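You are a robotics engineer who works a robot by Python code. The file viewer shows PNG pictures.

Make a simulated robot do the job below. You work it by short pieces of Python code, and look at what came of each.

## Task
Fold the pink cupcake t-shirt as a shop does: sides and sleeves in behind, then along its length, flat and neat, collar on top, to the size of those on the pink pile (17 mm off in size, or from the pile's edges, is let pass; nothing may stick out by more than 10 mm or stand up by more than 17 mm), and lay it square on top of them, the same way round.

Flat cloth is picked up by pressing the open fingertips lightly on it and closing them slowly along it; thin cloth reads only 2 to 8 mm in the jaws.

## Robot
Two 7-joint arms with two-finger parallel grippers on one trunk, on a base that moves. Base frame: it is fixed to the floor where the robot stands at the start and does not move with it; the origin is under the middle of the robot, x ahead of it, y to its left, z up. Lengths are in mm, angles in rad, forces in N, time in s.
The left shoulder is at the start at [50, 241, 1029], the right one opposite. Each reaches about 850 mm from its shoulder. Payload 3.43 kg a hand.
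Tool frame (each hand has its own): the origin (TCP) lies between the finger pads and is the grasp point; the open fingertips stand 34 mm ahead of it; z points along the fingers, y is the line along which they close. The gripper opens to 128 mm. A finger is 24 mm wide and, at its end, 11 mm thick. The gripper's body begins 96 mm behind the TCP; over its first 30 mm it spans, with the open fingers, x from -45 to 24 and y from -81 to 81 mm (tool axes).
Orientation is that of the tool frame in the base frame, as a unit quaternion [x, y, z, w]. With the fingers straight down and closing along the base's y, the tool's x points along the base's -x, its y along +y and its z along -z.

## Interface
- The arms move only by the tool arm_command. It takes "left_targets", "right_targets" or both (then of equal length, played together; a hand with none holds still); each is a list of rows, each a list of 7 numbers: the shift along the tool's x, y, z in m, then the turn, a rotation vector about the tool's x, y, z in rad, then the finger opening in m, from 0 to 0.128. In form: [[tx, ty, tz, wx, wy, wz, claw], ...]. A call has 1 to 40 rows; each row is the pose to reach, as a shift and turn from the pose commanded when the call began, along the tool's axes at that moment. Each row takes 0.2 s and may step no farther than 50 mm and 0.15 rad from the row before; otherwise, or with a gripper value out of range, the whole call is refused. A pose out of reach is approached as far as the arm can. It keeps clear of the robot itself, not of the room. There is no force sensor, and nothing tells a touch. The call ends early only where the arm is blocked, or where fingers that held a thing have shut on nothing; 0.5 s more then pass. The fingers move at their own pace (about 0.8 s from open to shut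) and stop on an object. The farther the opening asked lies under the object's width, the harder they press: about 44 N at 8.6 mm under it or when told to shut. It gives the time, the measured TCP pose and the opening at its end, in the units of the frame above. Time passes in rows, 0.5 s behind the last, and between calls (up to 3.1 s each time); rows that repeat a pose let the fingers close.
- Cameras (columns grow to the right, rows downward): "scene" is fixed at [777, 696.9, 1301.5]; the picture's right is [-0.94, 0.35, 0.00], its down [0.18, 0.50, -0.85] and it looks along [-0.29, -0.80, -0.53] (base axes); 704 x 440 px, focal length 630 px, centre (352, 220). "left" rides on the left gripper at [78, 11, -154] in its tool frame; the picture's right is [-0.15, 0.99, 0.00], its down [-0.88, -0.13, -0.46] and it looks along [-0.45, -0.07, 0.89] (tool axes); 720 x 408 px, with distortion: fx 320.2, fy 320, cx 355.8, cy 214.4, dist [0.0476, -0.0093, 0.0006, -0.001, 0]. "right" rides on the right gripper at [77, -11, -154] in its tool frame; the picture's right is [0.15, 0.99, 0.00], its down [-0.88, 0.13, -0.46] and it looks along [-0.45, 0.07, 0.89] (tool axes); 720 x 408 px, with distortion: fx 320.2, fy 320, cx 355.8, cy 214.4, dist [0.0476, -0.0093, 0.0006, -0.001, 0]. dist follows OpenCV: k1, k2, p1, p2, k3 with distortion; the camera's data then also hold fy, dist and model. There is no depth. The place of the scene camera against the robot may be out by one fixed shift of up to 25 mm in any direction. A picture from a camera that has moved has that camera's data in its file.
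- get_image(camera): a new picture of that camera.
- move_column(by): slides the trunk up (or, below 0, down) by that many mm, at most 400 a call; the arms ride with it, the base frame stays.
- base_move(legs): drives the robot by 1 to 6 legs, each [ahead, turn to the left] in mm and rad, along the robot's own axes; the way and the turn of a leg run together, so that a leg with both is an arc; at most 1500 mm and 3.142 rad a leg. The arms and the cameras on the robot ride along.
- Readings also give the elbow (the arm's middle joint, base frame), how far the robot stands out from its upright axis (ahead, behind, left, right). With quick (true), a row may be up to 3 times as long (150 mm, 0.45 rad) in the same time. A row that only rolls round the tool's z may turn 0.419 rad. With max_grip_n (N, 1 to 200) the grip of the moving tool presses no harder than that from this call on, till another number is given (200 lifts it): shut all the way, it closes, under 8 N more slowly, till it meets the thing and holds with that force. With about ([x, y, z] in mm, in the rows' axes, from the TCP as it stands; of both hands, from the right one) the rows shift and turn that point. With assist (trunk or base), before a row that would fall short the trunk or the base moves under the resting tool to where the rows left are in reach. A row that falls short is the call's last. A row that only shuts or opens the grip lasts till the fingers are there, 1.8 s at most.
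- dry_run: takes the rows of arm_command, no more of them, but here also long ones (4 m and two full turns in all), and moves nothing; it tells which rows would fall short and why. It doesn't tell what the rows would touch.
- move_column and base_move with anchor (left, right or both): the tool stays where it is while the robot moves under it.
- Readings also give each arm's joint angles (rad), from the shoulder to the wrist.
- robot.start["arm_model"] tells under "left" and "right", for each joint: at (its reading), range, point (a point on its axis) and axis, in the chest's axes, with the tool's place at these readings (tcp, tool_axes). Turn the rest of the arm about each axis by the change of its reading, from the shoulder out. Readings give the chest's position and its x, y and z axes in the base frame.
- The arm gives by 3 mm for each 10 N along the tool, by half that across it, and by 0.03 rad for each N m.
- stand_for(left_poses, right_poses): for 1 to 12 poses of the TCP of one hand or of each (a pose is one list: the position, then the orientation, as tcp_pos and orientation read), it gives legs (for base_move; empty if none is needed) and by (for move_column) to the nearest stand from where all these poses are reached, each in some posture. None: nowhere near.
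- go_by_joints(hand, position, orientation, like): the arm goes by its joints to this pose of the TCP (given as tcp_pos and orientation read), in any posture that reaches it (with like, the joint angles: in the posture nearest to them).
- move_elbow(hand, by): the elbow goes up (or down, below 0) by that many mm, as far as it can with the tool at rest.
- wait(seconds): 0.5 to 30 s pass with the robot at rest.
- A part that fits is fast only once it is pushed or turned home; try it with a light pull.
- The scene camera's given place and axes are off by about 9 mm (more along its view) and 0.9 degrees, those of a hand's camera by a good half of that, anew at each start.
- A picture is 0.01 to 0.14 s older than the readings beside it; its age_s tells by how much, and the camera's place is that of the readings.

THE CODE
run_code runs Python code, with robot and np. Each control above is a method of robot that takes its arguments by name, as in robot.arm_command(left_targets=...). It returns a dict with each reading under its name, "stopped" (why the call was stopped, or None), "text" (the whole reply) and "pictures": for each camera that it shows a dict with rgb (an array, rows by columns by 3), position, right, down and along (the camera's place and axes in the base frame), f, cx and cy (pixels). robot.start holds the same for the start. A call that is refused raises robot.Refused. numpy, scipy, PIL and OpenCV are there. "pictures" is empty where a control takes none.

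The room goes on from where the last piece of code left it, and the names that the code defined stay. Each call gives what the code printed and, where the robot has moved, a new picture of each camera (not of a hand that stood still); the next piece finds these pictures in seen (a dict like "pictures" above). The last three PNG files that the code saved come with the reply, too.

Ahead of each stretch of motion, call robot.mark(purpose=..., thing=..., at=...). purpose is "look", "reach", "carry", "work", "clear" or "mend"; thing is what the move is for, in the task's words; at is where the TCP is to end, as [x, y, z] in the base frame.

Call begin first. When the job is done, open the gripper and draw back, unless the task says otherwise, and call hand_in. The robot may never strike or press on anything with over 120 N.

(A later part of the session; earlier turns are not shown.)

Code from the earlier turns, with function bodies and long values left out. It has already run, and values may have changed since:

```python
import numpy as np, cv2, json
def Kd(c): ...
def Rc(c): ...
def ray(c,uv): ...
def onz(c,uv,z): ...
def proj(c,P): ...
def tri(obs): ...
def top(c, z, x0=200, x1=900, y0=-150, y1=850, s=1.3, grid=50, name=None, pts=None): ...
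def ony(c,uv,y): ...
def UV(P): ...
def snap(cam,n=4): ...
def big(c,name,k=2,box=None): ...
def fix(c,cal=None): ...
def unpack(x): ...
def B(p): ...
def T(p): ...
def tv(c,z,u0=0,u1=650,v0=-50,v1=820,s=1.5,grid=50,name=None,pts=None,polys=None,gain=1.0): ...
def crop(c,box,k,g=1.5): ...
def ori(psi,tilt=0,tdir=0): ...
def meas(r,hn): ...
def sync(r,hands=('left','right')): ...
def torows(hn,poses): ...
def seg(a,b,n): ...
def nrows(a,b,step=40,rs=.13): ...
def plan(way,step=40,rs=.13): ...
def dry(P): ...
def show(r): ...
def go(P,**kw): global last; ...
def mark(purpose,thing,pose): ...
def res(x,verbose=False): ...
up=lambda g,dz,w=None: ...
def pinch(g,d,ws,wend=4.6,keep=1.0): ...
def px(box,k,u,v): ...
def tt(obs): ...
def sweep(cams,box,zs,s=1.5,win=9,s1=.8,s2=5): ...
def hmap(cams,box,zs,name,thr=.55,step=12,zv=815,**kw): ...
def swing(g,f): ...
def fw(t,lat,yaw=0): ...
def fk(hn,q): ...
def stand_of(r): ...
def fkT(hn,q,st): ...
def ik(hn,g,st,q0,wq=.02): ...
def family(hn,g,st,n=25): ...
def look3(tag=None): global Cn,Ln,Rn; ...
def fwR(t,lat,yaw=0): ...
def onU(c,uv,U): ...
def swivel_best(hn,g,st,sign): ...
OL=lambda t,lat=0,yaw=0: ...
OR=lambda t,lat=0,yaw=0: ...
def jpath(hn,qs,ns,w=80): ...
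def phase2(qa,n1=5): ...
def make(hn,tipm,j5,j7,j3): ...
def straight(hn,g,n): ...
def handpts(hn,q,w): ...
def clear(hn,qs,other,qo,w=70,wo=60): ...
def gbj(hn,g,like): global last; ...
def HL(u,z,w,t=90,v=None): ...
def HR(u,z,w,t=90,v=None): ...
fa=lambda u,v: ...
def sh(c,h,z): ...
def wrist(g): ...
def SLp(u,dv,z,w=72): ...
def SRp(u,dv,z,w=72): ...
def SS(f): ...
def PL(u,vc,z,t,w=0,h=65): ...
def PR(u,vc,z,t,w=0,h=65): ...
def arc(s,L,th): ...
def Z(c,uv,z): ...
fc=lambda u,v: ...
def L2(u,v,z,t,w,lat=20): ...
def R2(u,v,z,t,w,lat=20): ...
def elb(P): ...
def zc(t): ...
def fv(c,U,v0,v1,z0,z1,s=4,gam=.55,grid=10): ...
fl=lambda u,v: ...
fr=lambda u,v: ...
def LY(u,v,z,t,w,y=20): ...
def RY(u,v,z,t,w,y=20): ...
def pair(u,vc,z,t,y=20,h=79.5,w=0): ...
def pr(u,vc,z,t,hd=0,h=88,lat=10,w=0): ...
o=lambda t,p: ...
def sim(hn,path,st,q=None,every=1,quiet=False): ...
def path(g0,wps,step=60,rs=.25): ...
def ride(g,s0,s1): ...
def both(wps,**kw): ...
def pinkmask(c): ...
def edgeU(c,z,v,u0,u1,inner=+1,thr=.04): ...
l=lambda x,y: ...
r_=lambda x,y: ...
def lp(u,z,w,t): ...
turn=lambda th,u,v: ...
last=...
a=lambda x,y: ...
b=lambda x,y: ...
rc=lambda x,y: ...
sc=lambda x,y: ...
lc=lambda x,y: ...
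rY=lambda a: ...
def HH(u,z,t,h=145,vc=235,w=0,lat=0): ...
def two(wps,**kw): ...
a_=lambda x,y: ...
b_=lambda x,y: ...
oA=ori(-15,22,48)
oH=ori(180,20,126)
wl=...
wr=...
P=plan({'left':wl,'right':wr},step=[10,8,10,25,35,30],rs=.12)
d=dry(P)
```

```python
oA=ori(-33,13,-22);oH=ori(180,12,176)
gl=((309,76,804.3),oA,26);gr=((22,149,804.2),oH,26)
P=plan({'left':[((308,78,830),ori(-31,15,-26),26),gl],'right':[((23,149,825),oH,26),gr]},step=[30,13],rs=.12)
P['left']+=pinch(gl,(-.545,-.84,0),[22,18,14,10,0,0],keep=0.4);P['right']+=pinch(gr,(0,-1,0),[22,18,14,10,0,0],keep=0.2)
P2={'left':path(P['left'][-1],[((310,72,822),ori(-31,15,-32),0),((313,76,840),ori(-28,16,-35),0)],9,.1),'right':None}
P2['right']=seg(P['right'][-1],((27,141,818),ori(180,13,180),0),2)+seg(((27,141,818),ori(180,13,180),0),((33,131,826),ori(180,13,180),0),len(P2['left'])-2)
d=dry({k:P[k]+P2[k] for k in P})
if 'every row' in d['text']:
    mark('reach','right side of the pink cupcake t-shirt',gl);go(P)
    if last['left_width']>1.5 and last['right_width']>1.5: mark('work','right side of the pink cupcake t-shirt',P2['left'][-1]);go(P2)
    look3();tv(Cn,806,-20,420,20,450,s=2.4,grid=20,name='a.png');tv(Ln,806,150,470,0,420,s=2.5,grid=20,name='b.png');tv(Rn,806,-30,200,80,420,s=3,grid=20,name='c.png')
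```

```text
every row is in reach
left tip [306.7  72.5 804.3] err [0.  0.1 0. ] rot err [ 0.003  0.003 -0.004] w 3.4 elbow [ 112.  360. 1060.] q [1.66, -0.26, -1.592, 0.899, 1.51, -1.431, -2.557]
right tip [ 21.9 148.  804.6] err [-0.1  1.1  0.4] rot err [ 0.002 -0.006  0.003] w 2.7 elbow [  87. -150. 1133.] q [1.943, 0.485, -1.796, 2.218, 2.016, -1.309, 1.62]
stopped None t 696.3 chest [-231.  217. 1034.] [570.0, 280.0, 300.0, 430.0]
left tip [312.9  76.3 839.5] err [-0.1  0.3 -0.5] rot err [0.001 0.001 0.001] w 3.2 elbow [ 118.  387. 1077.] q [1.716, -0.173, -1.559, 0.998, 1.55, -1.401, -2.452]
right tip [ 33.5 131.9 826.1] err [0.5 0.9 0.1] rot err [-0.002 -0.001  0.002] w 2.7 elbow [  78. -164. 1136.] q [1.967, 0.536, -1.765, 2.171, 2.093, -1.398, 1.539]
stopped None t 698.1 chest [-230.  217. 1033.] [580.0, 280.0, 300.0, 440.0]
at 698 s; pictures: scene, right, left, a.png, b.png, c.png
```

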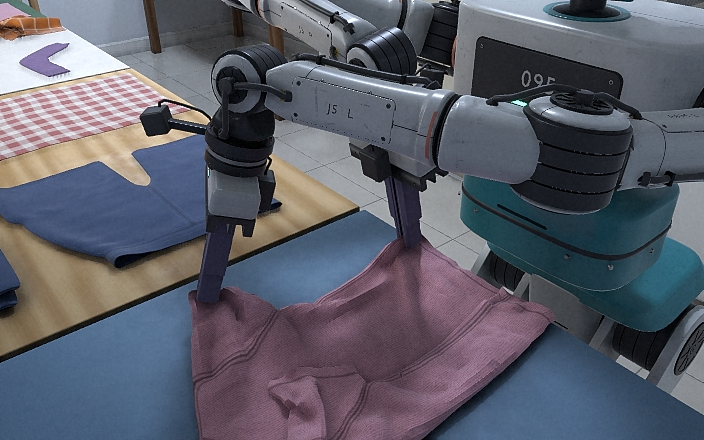

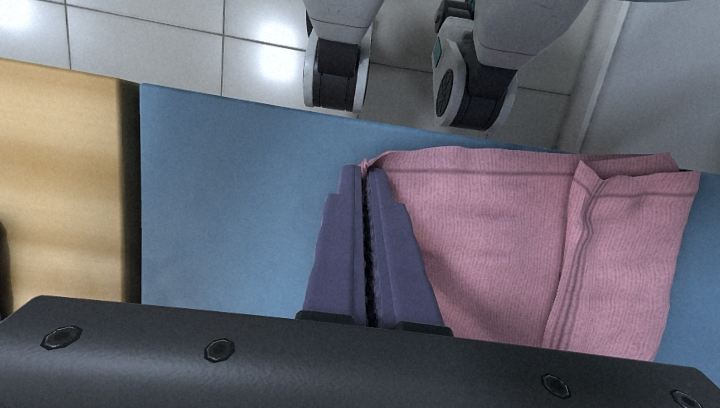

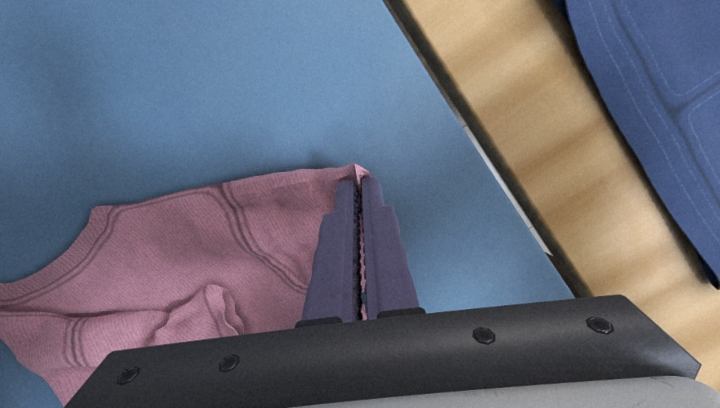

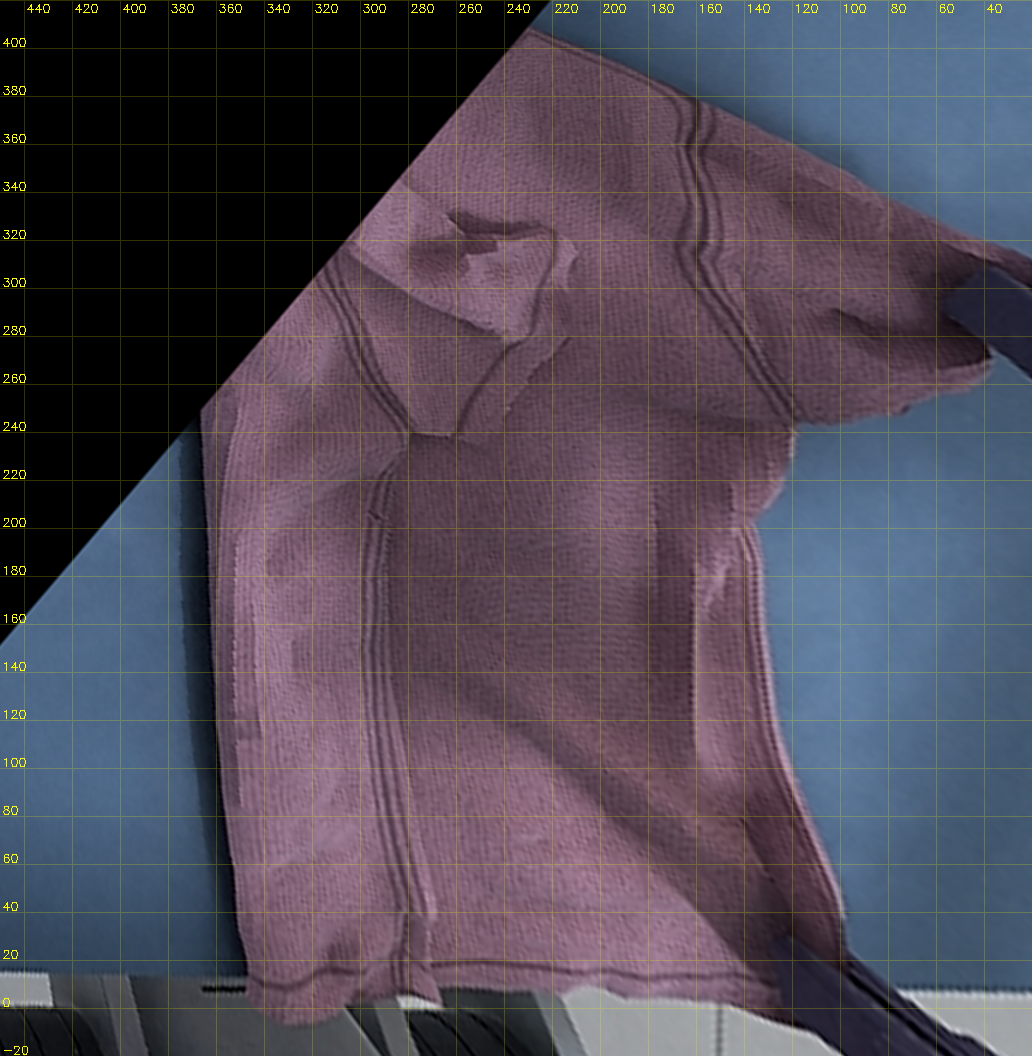

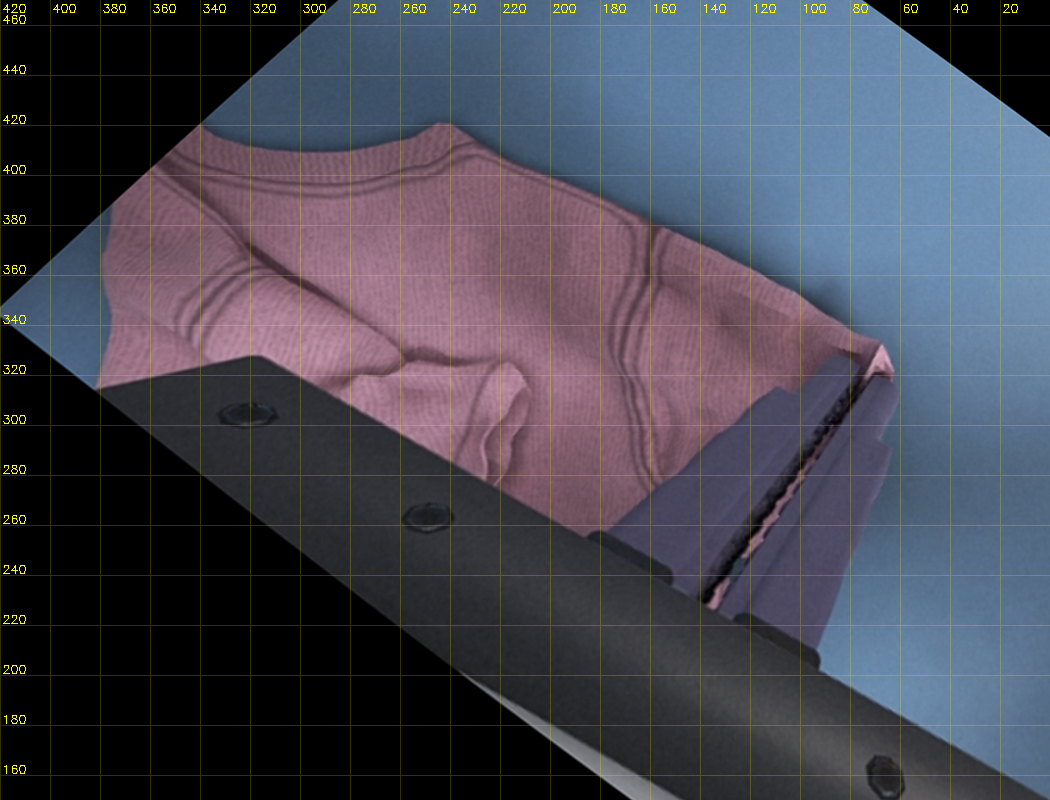

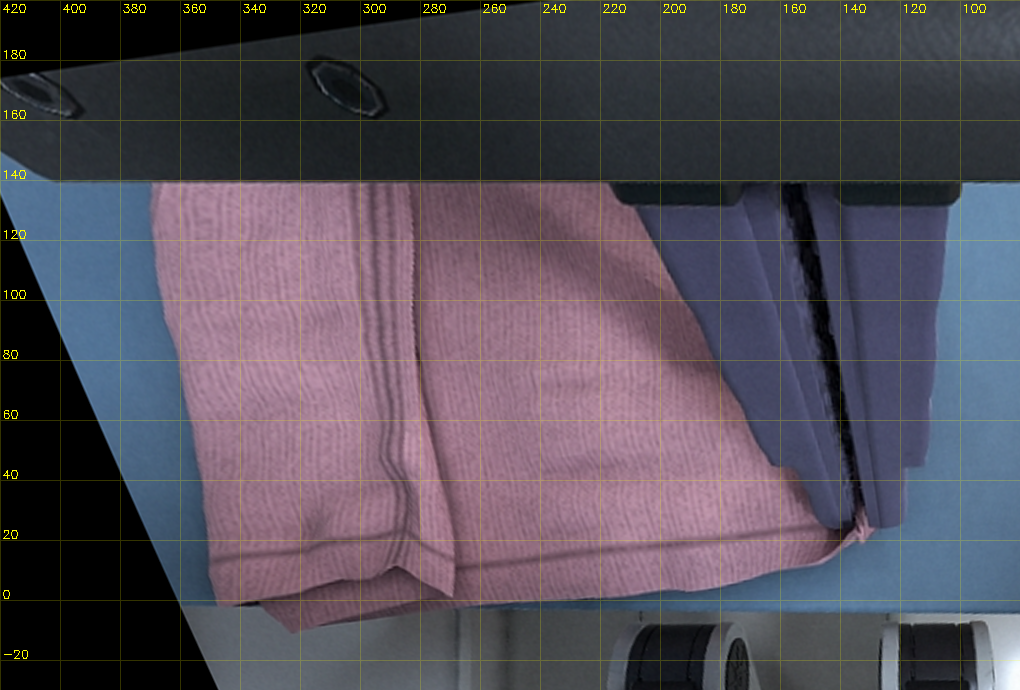

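```python
wl=[((315,89,874),ori(-22,16,-38),0),((315,139,923),ori(-12,15,-42),0),((314,207,941),ori(0,14,-48),0),((313,274,924),ori(10,15,-55),0),((312,316,874),ori(18,18,-62),0),((311,327,842),ori(22,20,-68),0)]
wr=[((32,138,838),ori(180,13,182),0),((30,160,859),ori(180,13,188),0),((28,191,867),ori(180,14,196),0),((26,222,859),ori(180,15,204),0),((24,245,839),ori(180,17,210),0),((23,254,823),ori(180,18,214),0)]
P=plan({'left':wl,'right':wr},step=20,rs=.1)
d=dry(P);print(len(P['left']),[round(np.linalg.norm(a[0]-b[0])) for a,b in zip(P['left'],P['right'])])
if 'every row' in d['text']:
    mark('work','right side of the pink cupcake t-shirt',wl[-1]);go(P)
    look3();tv(Cn,808,-20,420,120,450,s=2.4,grid=20,name='a.png');tv(Ln,808,150,470,120,450,s=3,grid=20,name='b.png');tv(Rn,808,-30,200,120,420,s=3.2,grid=20,name='c.png')
```

```text
every row is in reach
20 [287, 289, 290, 290, 292, 293, 293, 294, 295, 296, 296, 297, 298, 299, 298, 298, 298, 299, 298, 298]
left tip [310.6 326.8 842. ] err [-0.4 -0.2  0. ] rot err [0.003 0.001 0.   ] w 3.1 elbow [  76.  631. 1047.] q [1.609, 0.649, -1.435, 1.548, 1.696, -1.4, -1.861]
right tip [ 23.  254.7 822.9] err [ 0.   0.7 -0.1] rot err [ 0.004 -0.003 -0.001] w 2.7 elbow [ 109.    8. 1146.] q [1.951, -0.035, -1.756, 1.735, 2.203, -1.473, 1.646]
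stopped None t 702.7 chest [-230.  217. 1034.] [610.0, 280.0, 480.0, 290.0]
at 703 s; pictures: scene, right, left, a.png, b.png, c.png
```

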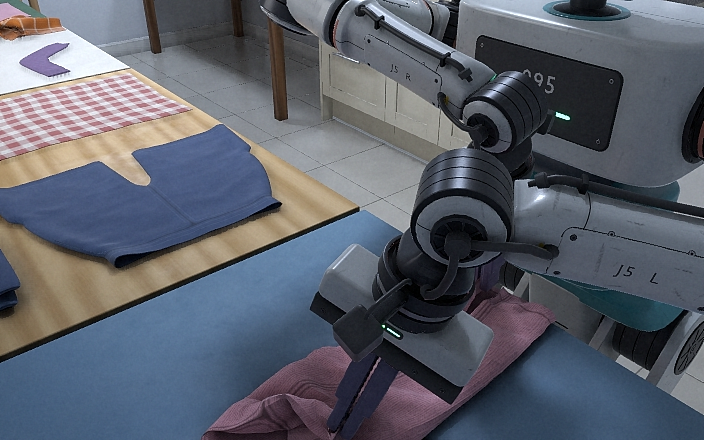

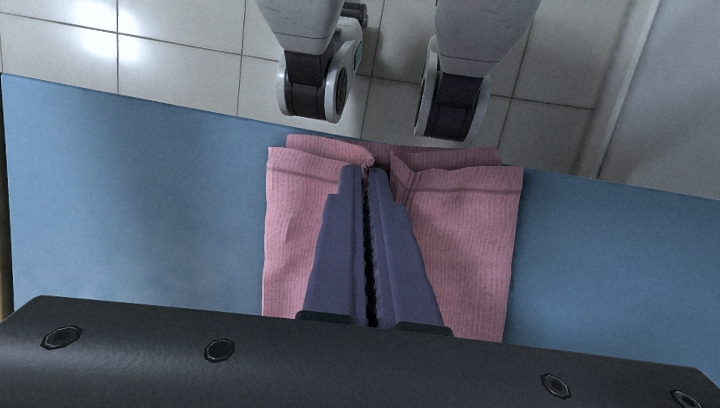

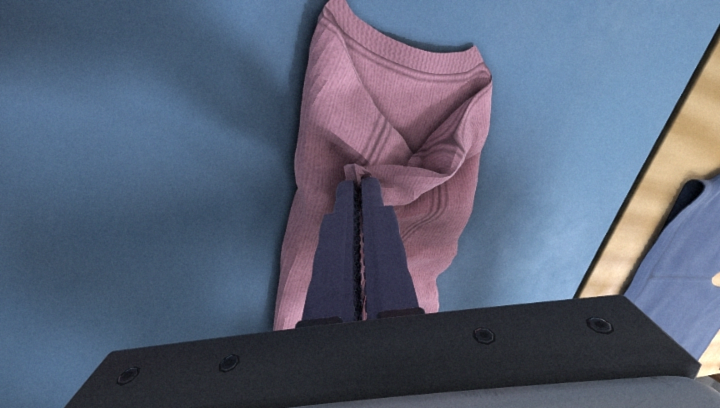

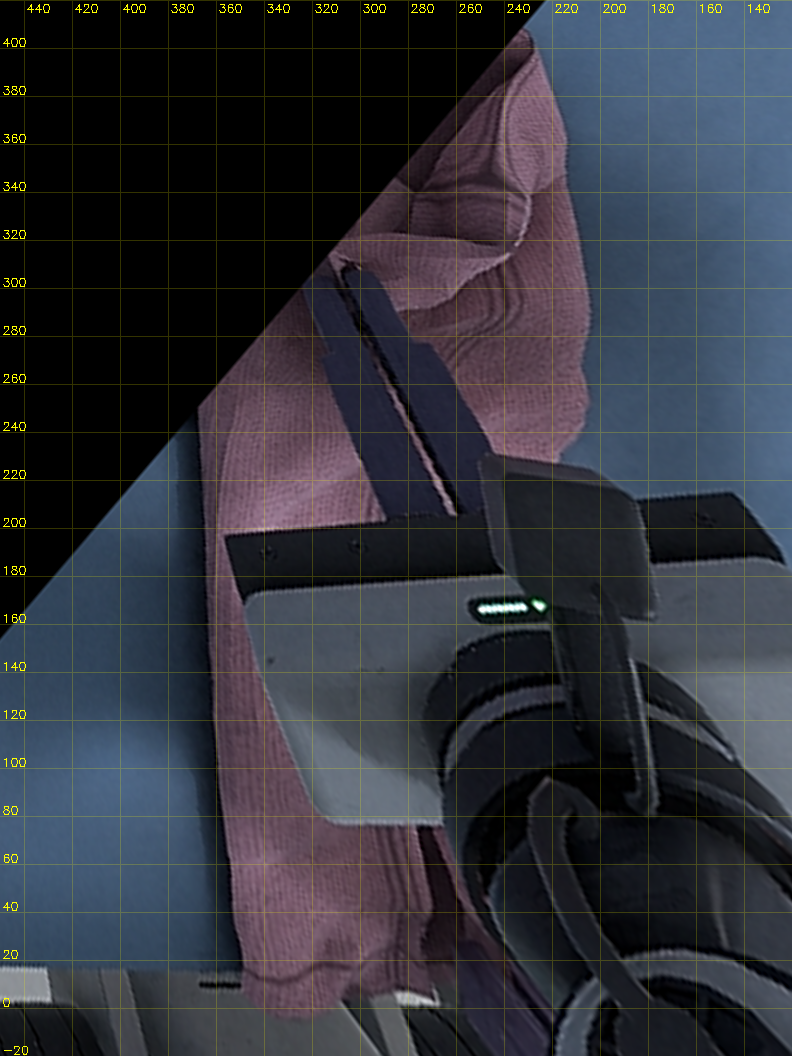

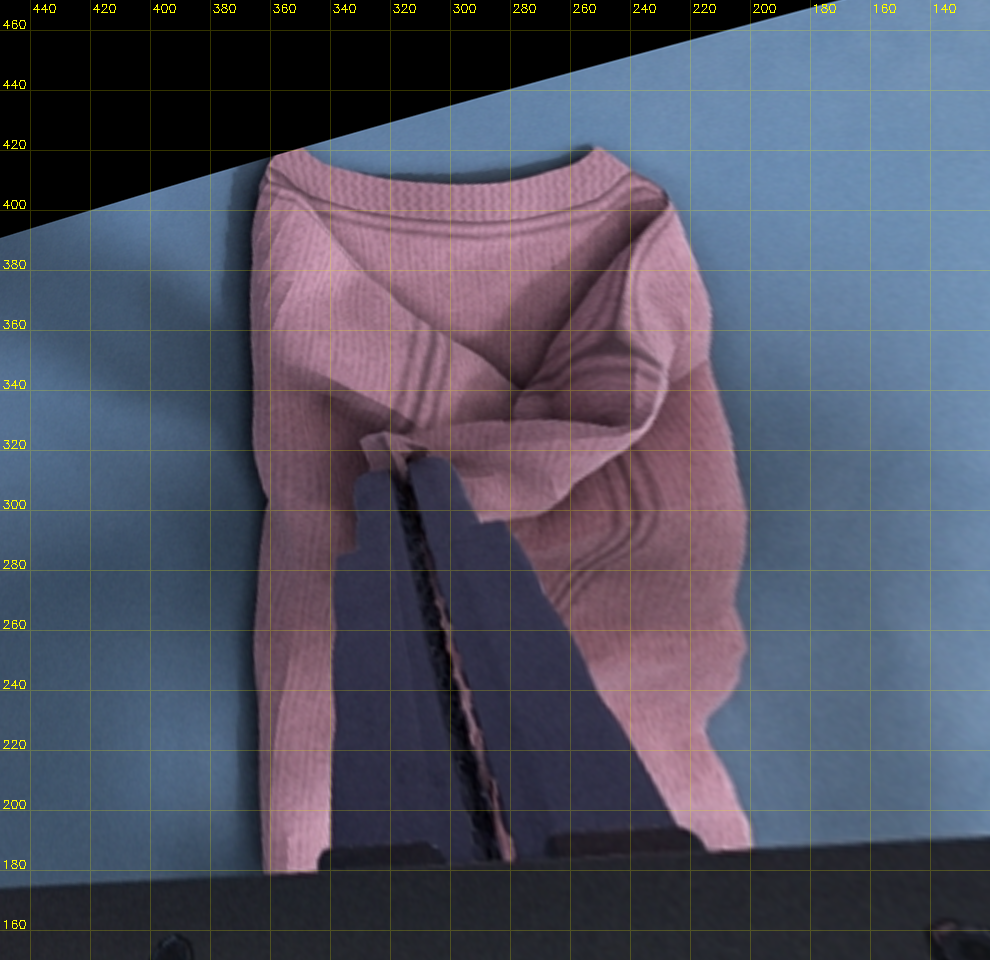

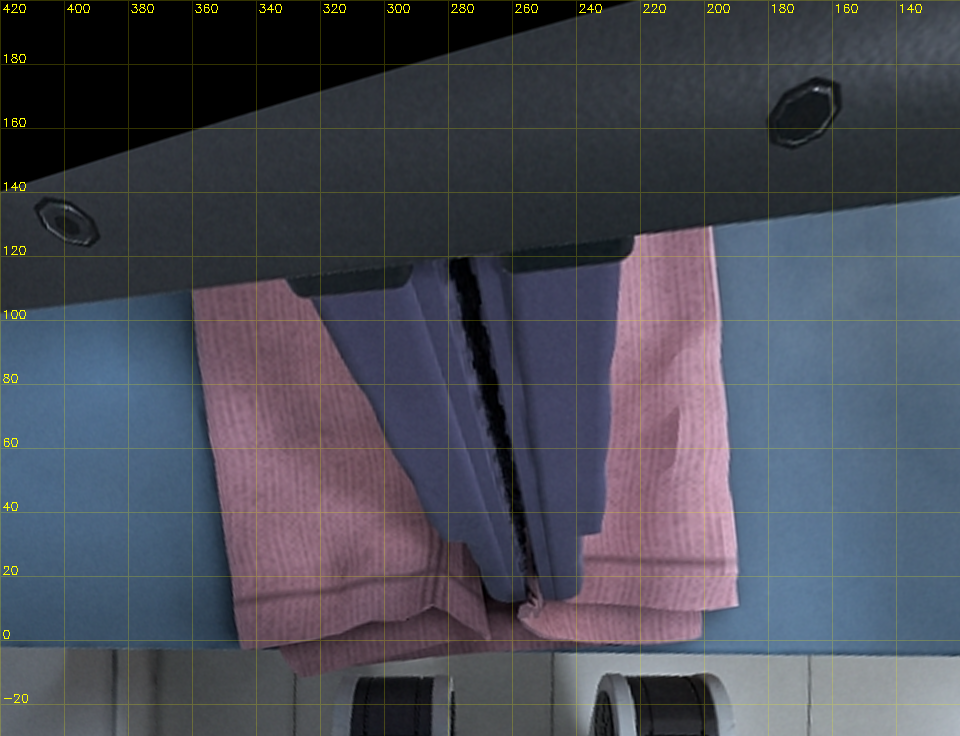

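```python
wl=[((306,278,926),ori(10,15,-55),0),((301,207,946),ori(0,14,-48),0),((301,140,926),ori(-12,15,-42),0),((302,105,892),ori(-18,16,-40),0)]
wr=[((25,225,857),ori(180,15,204),0),((26,195,866),ori(180,14,196),0),((26,170,863),ori(180,13,190),0),((26,160,858),ori(180,13,188),0)]
P=plan({'left':wl,'right':wr},step=25,rs=.1)
d=dry(P);print(len(P['left']),[round(np.linalg.norm(a[0]-b[0])) for a,b in zip(P['left'],P['right'])])
if 'every row' in d['text']:
    mark('mend','right side of the pink cupcake t-shirt',wl[-1]);go(P)
    look3();big(Cn,'a.png',2);big(Ln,'b.png',2);tv(Ln,808,150,470,20,420,s=2.5,grid=20,name='c.png')
```

```text
every row is in reach
14 [296, 295, 294, 294, 294, 292, 290, 288, 287, 285, 284, 284, 283, 283]
left tip [301.7 104.6 891.2] err [-0.3 -0.4 -0.8] rot err [-0.003  0.    -0.002] w 3.1 elbow [ 120.  422. 1099.] q [1.78, -0.058, -1.475, 1.126, 1.593, -1.485, -2.26]
right tip [ 25.8 160.2 857.3] err [-0.2  0.2 -0.7] rot err [-0.009 -0.     0.005] w 2.7 elbow [  86. -127. 1158.] q [2.021, 0.407, -1.7, 2.091, 2.189, -1.449, 1.599]
stopped None t 706.2 chest [-230.  217. 1033.] [580.0, 280.0, 290.0, 400.0]
at 706 s; pictures: scene, right, left, a.png, b.png, c.png
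```

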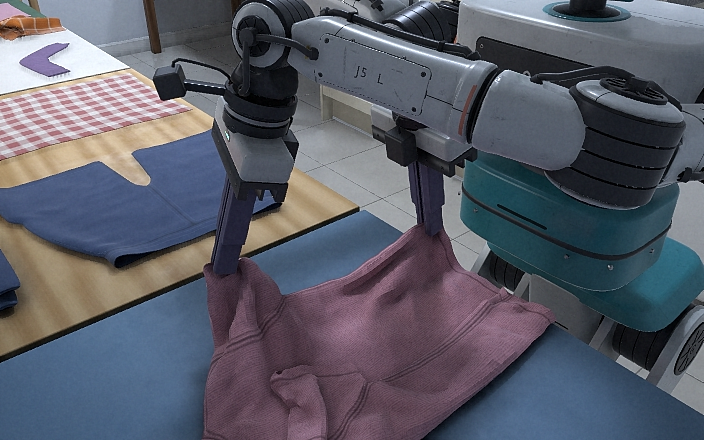

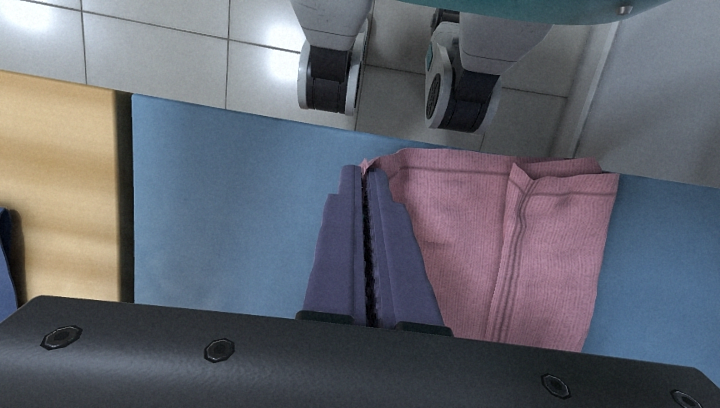

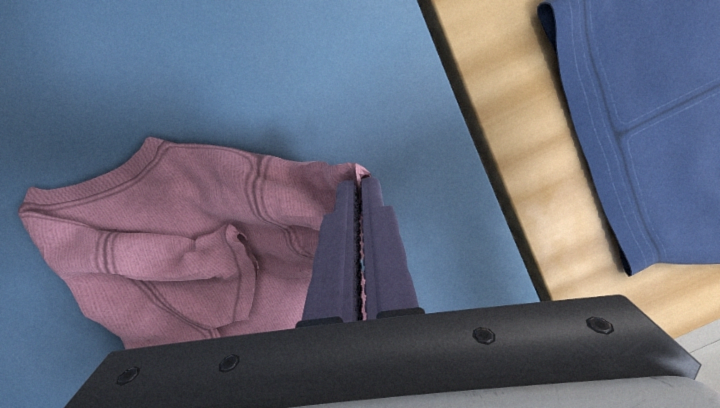

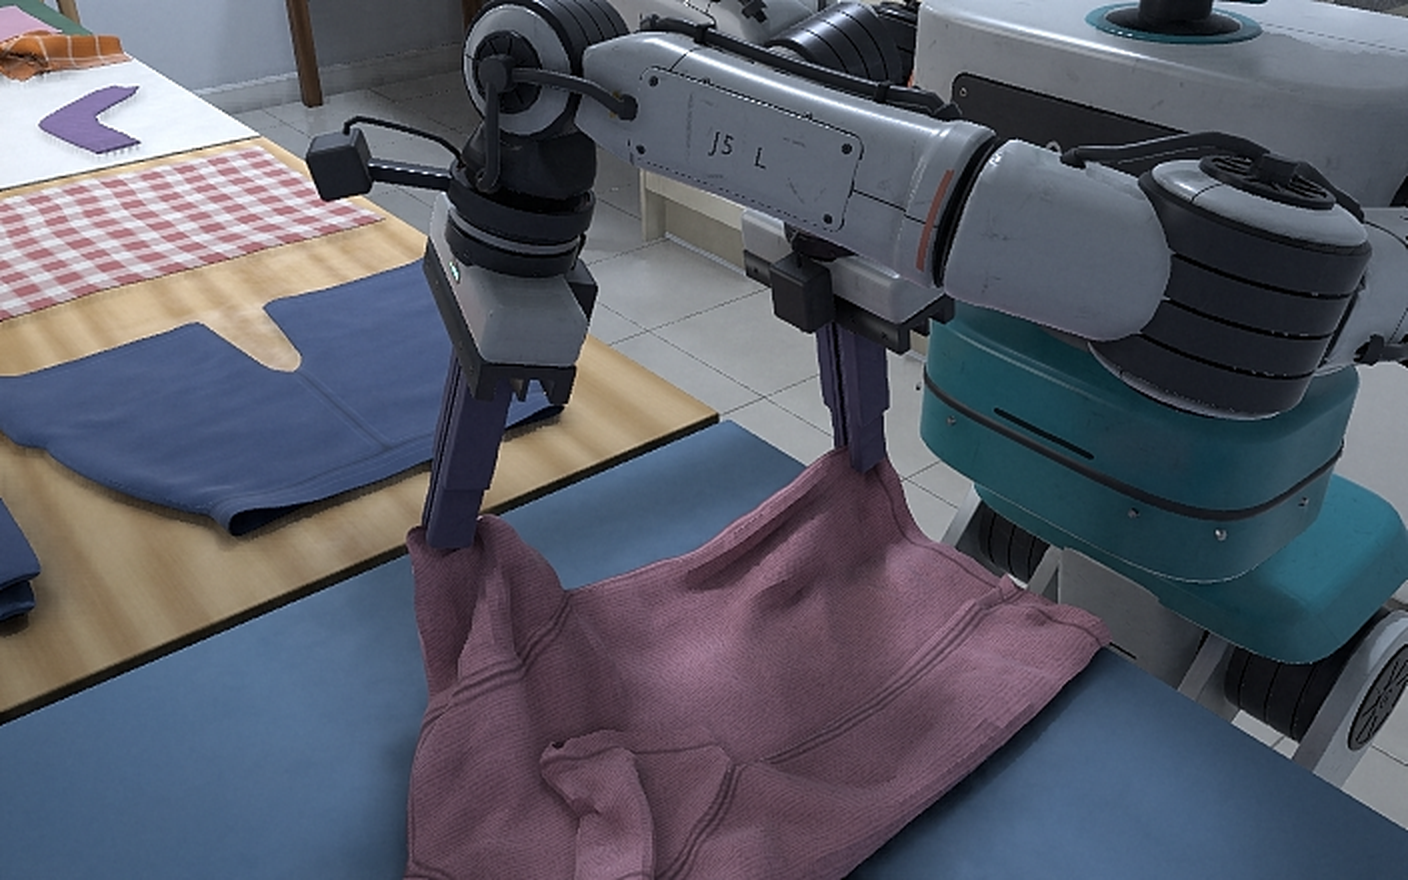

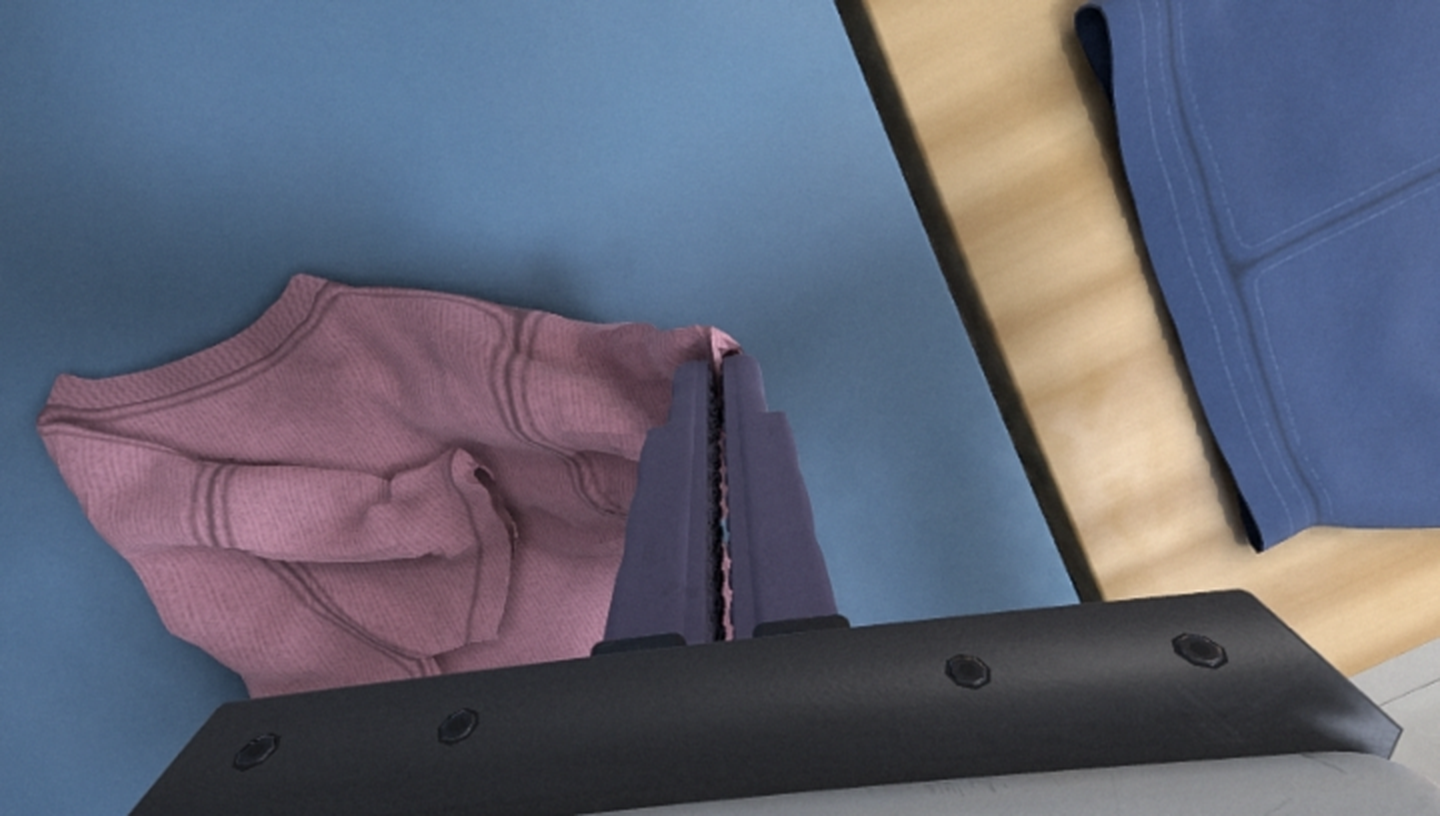

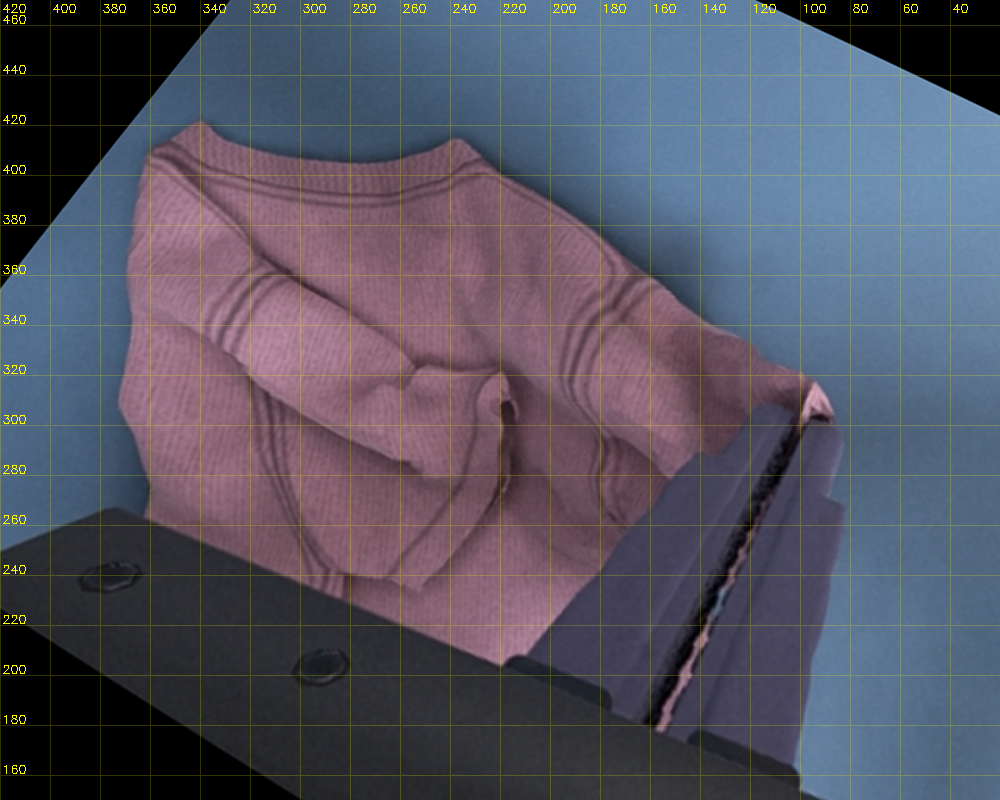

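```python
wl=[((300,137,925),ori(-12,15,-42),0),((298,204,946),ori(0,14,-48),0),((298,274,927),ori(10,15,-55),0),((300,321,877),ori(18,18,-62),0),((302,333,846),ori(22,20,-68),0)]
wr=[((26,168,862),ori(180,13,190),0),((25,193,867),ori(180,14,196),0),((23,222,859),ori(180,15,204),0),((21,245,839),ori(180,17,210),0),((20,254,823),ori(180,18,214),0)]
P=plan({'left':wl,'right':wr},step=20,rs=.1)
d=dry(P);print(len(P['left']),[round(np.linalg.norm(a[0]-b[0])) for a,b in zip(P['left'],P['right'])])
if 'every row' in d['text']:
    mark('work','right side of the pink cupcake t-shirt',wl[-1]);go(P)
    look3();tv(Cn,808,-20,420,120,450,s=2.4,grid=20,name='a.png');tv(Ln,808,150,470,120,450,s=3,grid=20,name='b.png');tv(Rn,808,-30,200,120,420,s=3.2,grid=20,name='c.png')
```

```text
every row is in reach
17 [283, 283, 283, 283, 283, 283, 284, 285, 285, 287, 288, 288, 289, 290, 292, 293, 294]
left tip [301.9 333.8 845.5] err [-0.1  0.8 -0.5] rot err [ 0.007  0.001 -0.   ] w 3.1 elbow [  70.  639. 1050.] q [1.625, 0.679, -1.438, 1.59, 1.707, -1.407, -1.847]
right tip [ 19.8 254.6 821.9] err [-0.2  0.6 -1.1] rot err [ 0.001 -0.009 -0.002] w 2.7 elbow [ 108.    9. 1147.] q [1.96, -0.038, -1.758, 1.745, 2.206, -1.466, 1.66]
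stopped None t 710.4 chest [-230.  217. 1033.] [600.0, 280.0, 490.0, 290.0]
at 711 s; pictures: scene, right, left, a.png, b.png, c.png
```

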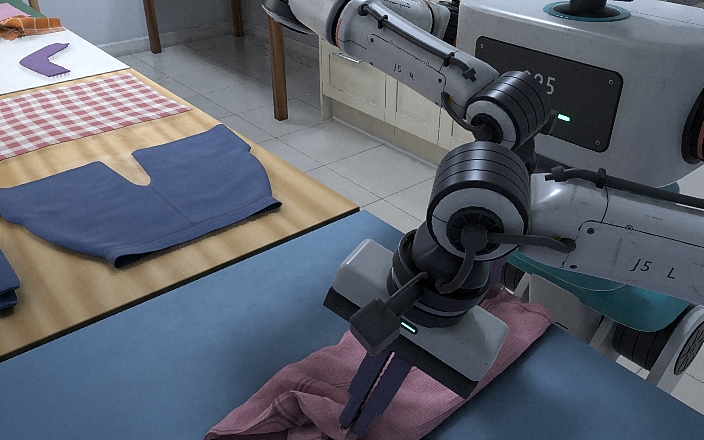

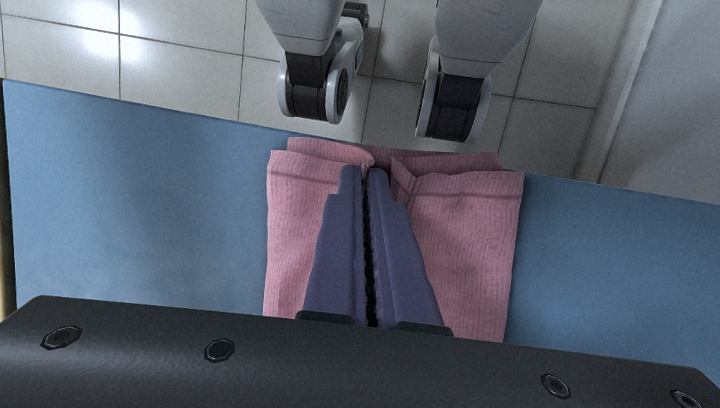

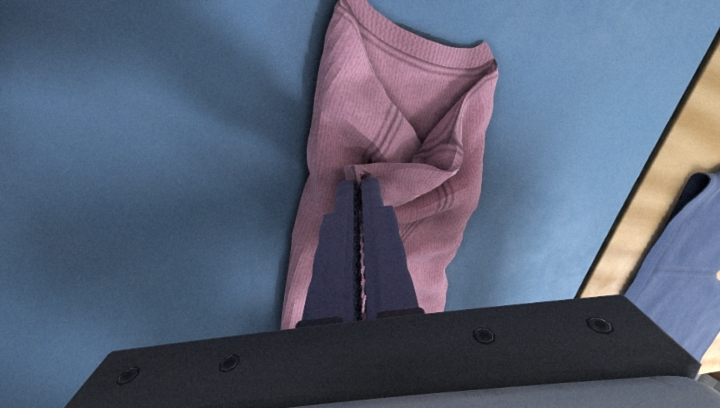

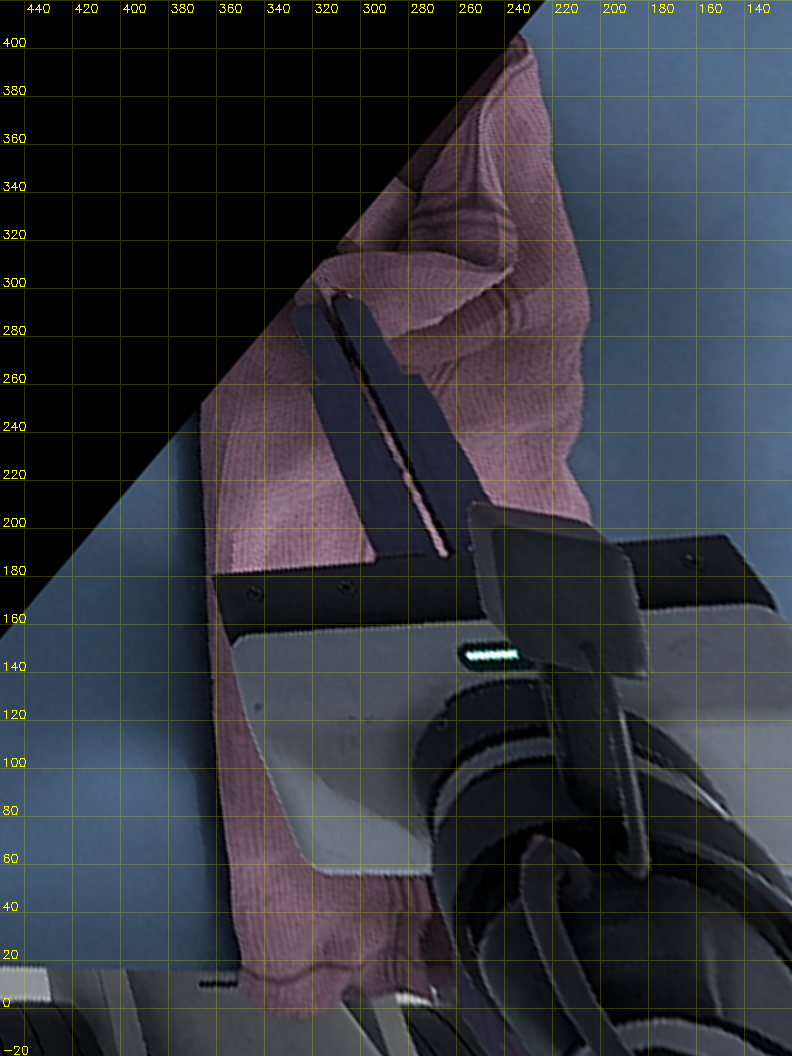

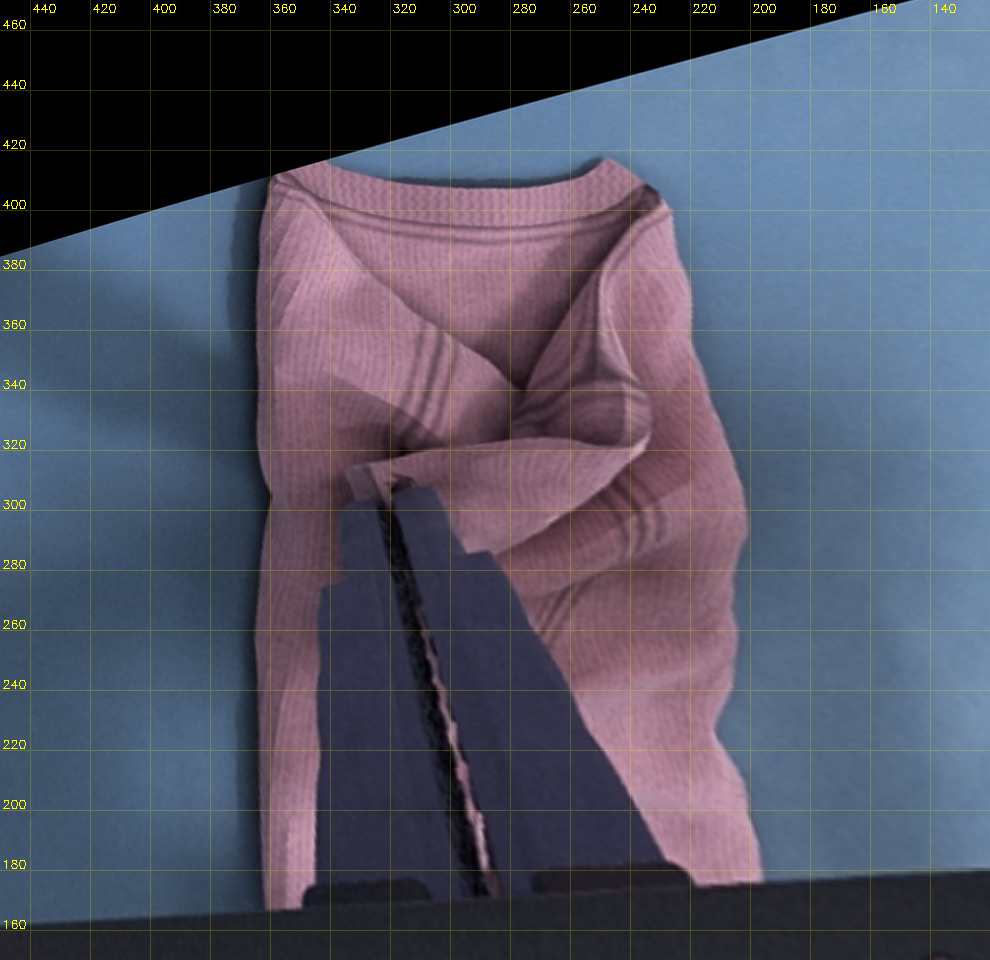

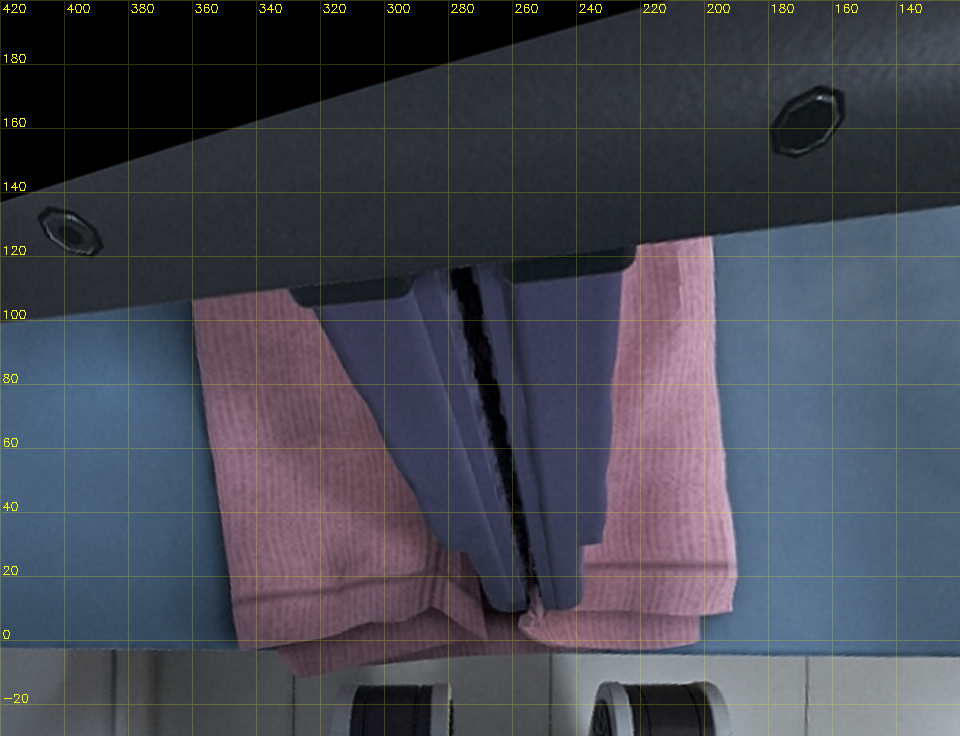

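```python
big(Ln,'a.png',5,(290,10,510,260));big(Cn,'b.png',6,(190,340,370,440))
hmap([Ln,Cn],(220,420,190,370),np.arange(802,870,1.5),'c.png',zv=825,step=9)
```

```text
at 711 s; pictures: a.png, b.png, c.png
```

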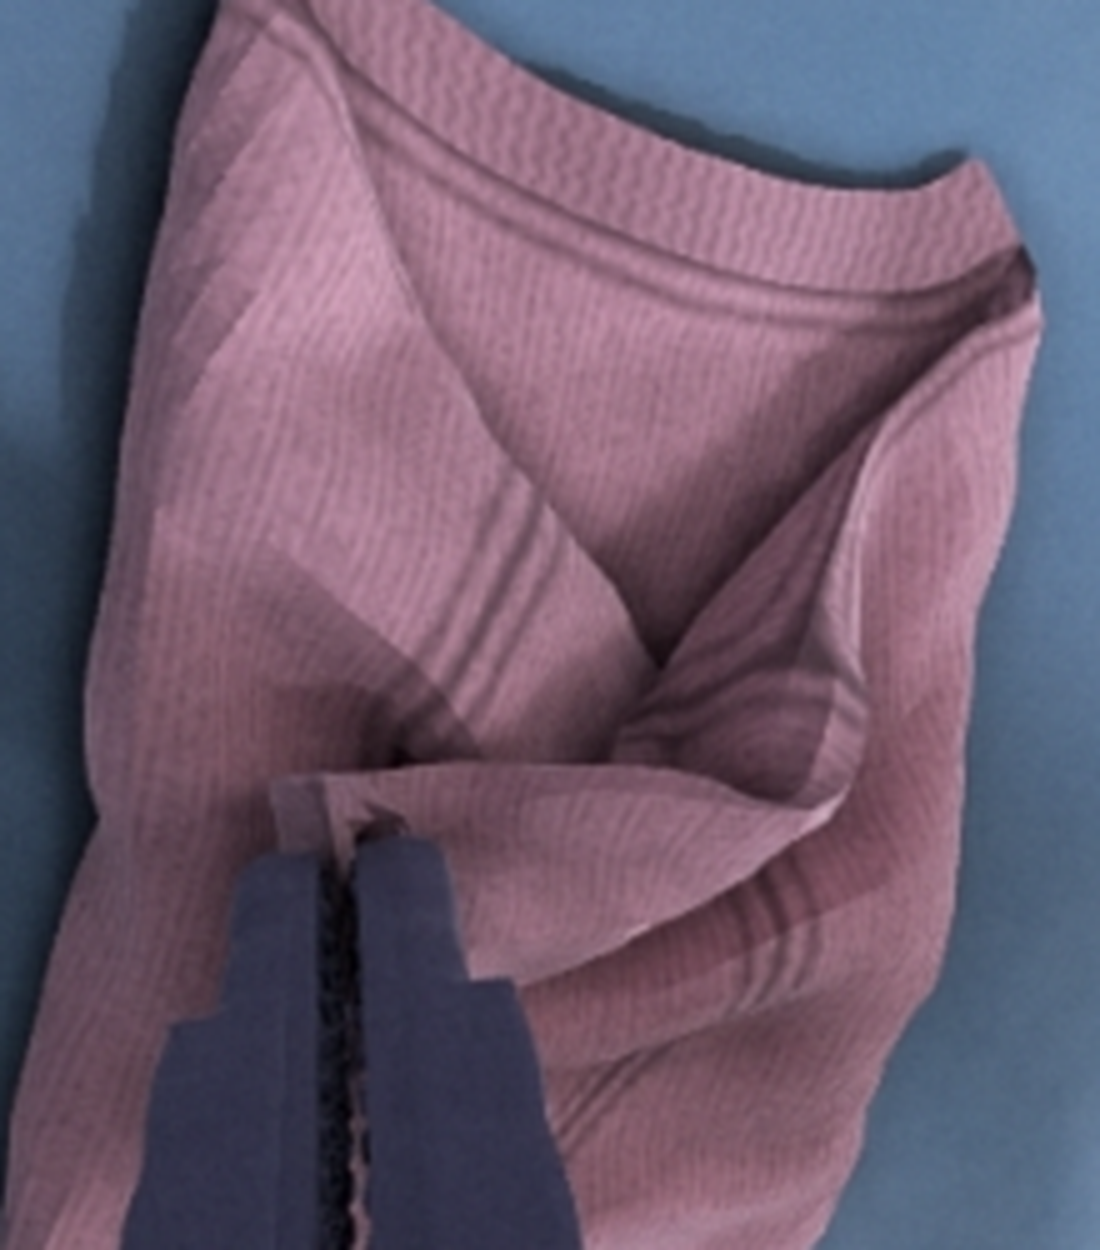

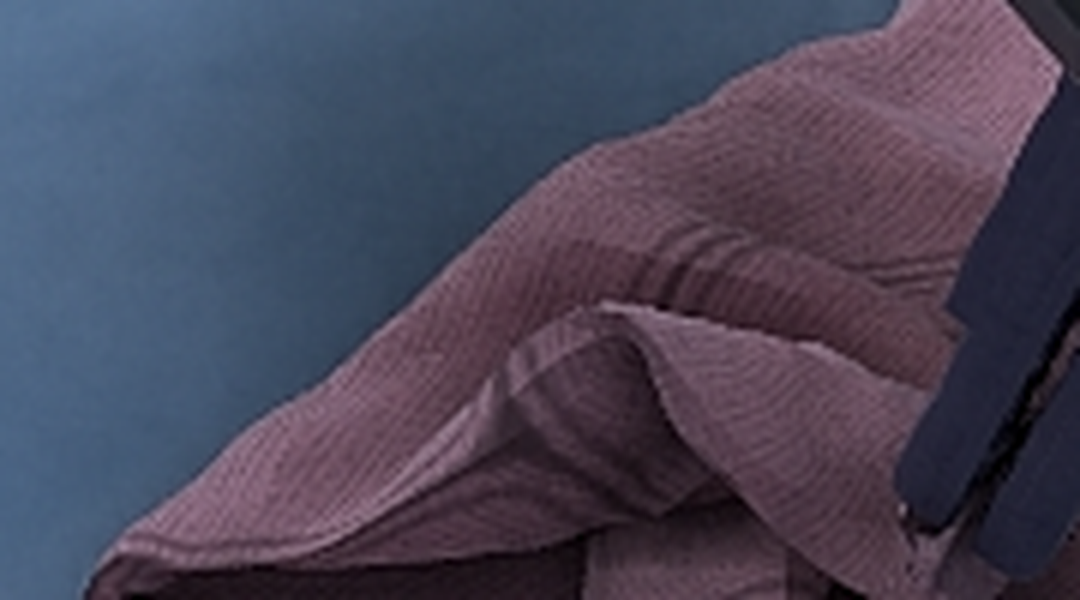

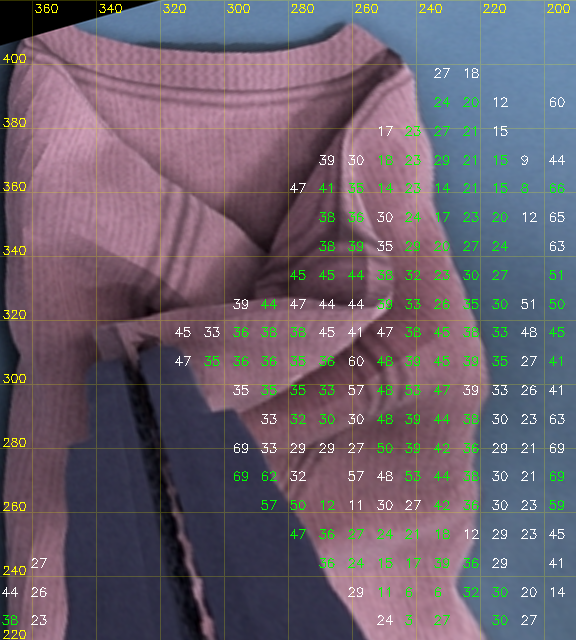

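```python
wl=[((300,290,890),ori(14,16,-58),0),((300,250,912),ori(8,14,-52),0),((301,280,880),ori(14,16,-58),0),((303,302,848),ori(20,19,-66),0),((304,310,832),ori(24,22,-70),0)]
P=plan({'left':wl},step=16,rs=.1)
d=dry(P)
if 'every row' in d['text']:
    mark('work','right side of the pink cupcake t-shirt',wl[-1]);go(P)
    look3();big(Ln,'a.png',4,(250,10,530,330));big(Cn,'b.png',5,(180,310,400,440));hmap([Ln,Cn],(200,420,170,370),np.arange(802,870,1.5),'c.png',zv=818,step=9)
```

```text
every row is in reach
left tip [304.3 310.  832.1] err [ 0.3 -0.   0.1] rot err [-0.    -0.002 -0.003] w 2.9 elbow [  76.  632. 1041.] q [1.59, 0.651, -1.445, 1.585, 1.698, -1.34, -1.799]
right tip [ 19.9 254.4 822.2] err [-0.1  0.4 -0.8] rot err [ 0.001 -0.009 -0.002] w 2.7 elbow [ 108.    8. 1148.] q [1.96, -0.038, -1.758, 1.745, 2.206, -1.466, 1.66]
stopped None t 714.3 chest [-230.  217. 1034.] [600.0, 280.0, 480.0, 290.0]
at 714 s; pictures: scene, left, a.png, b.png, c.png
```

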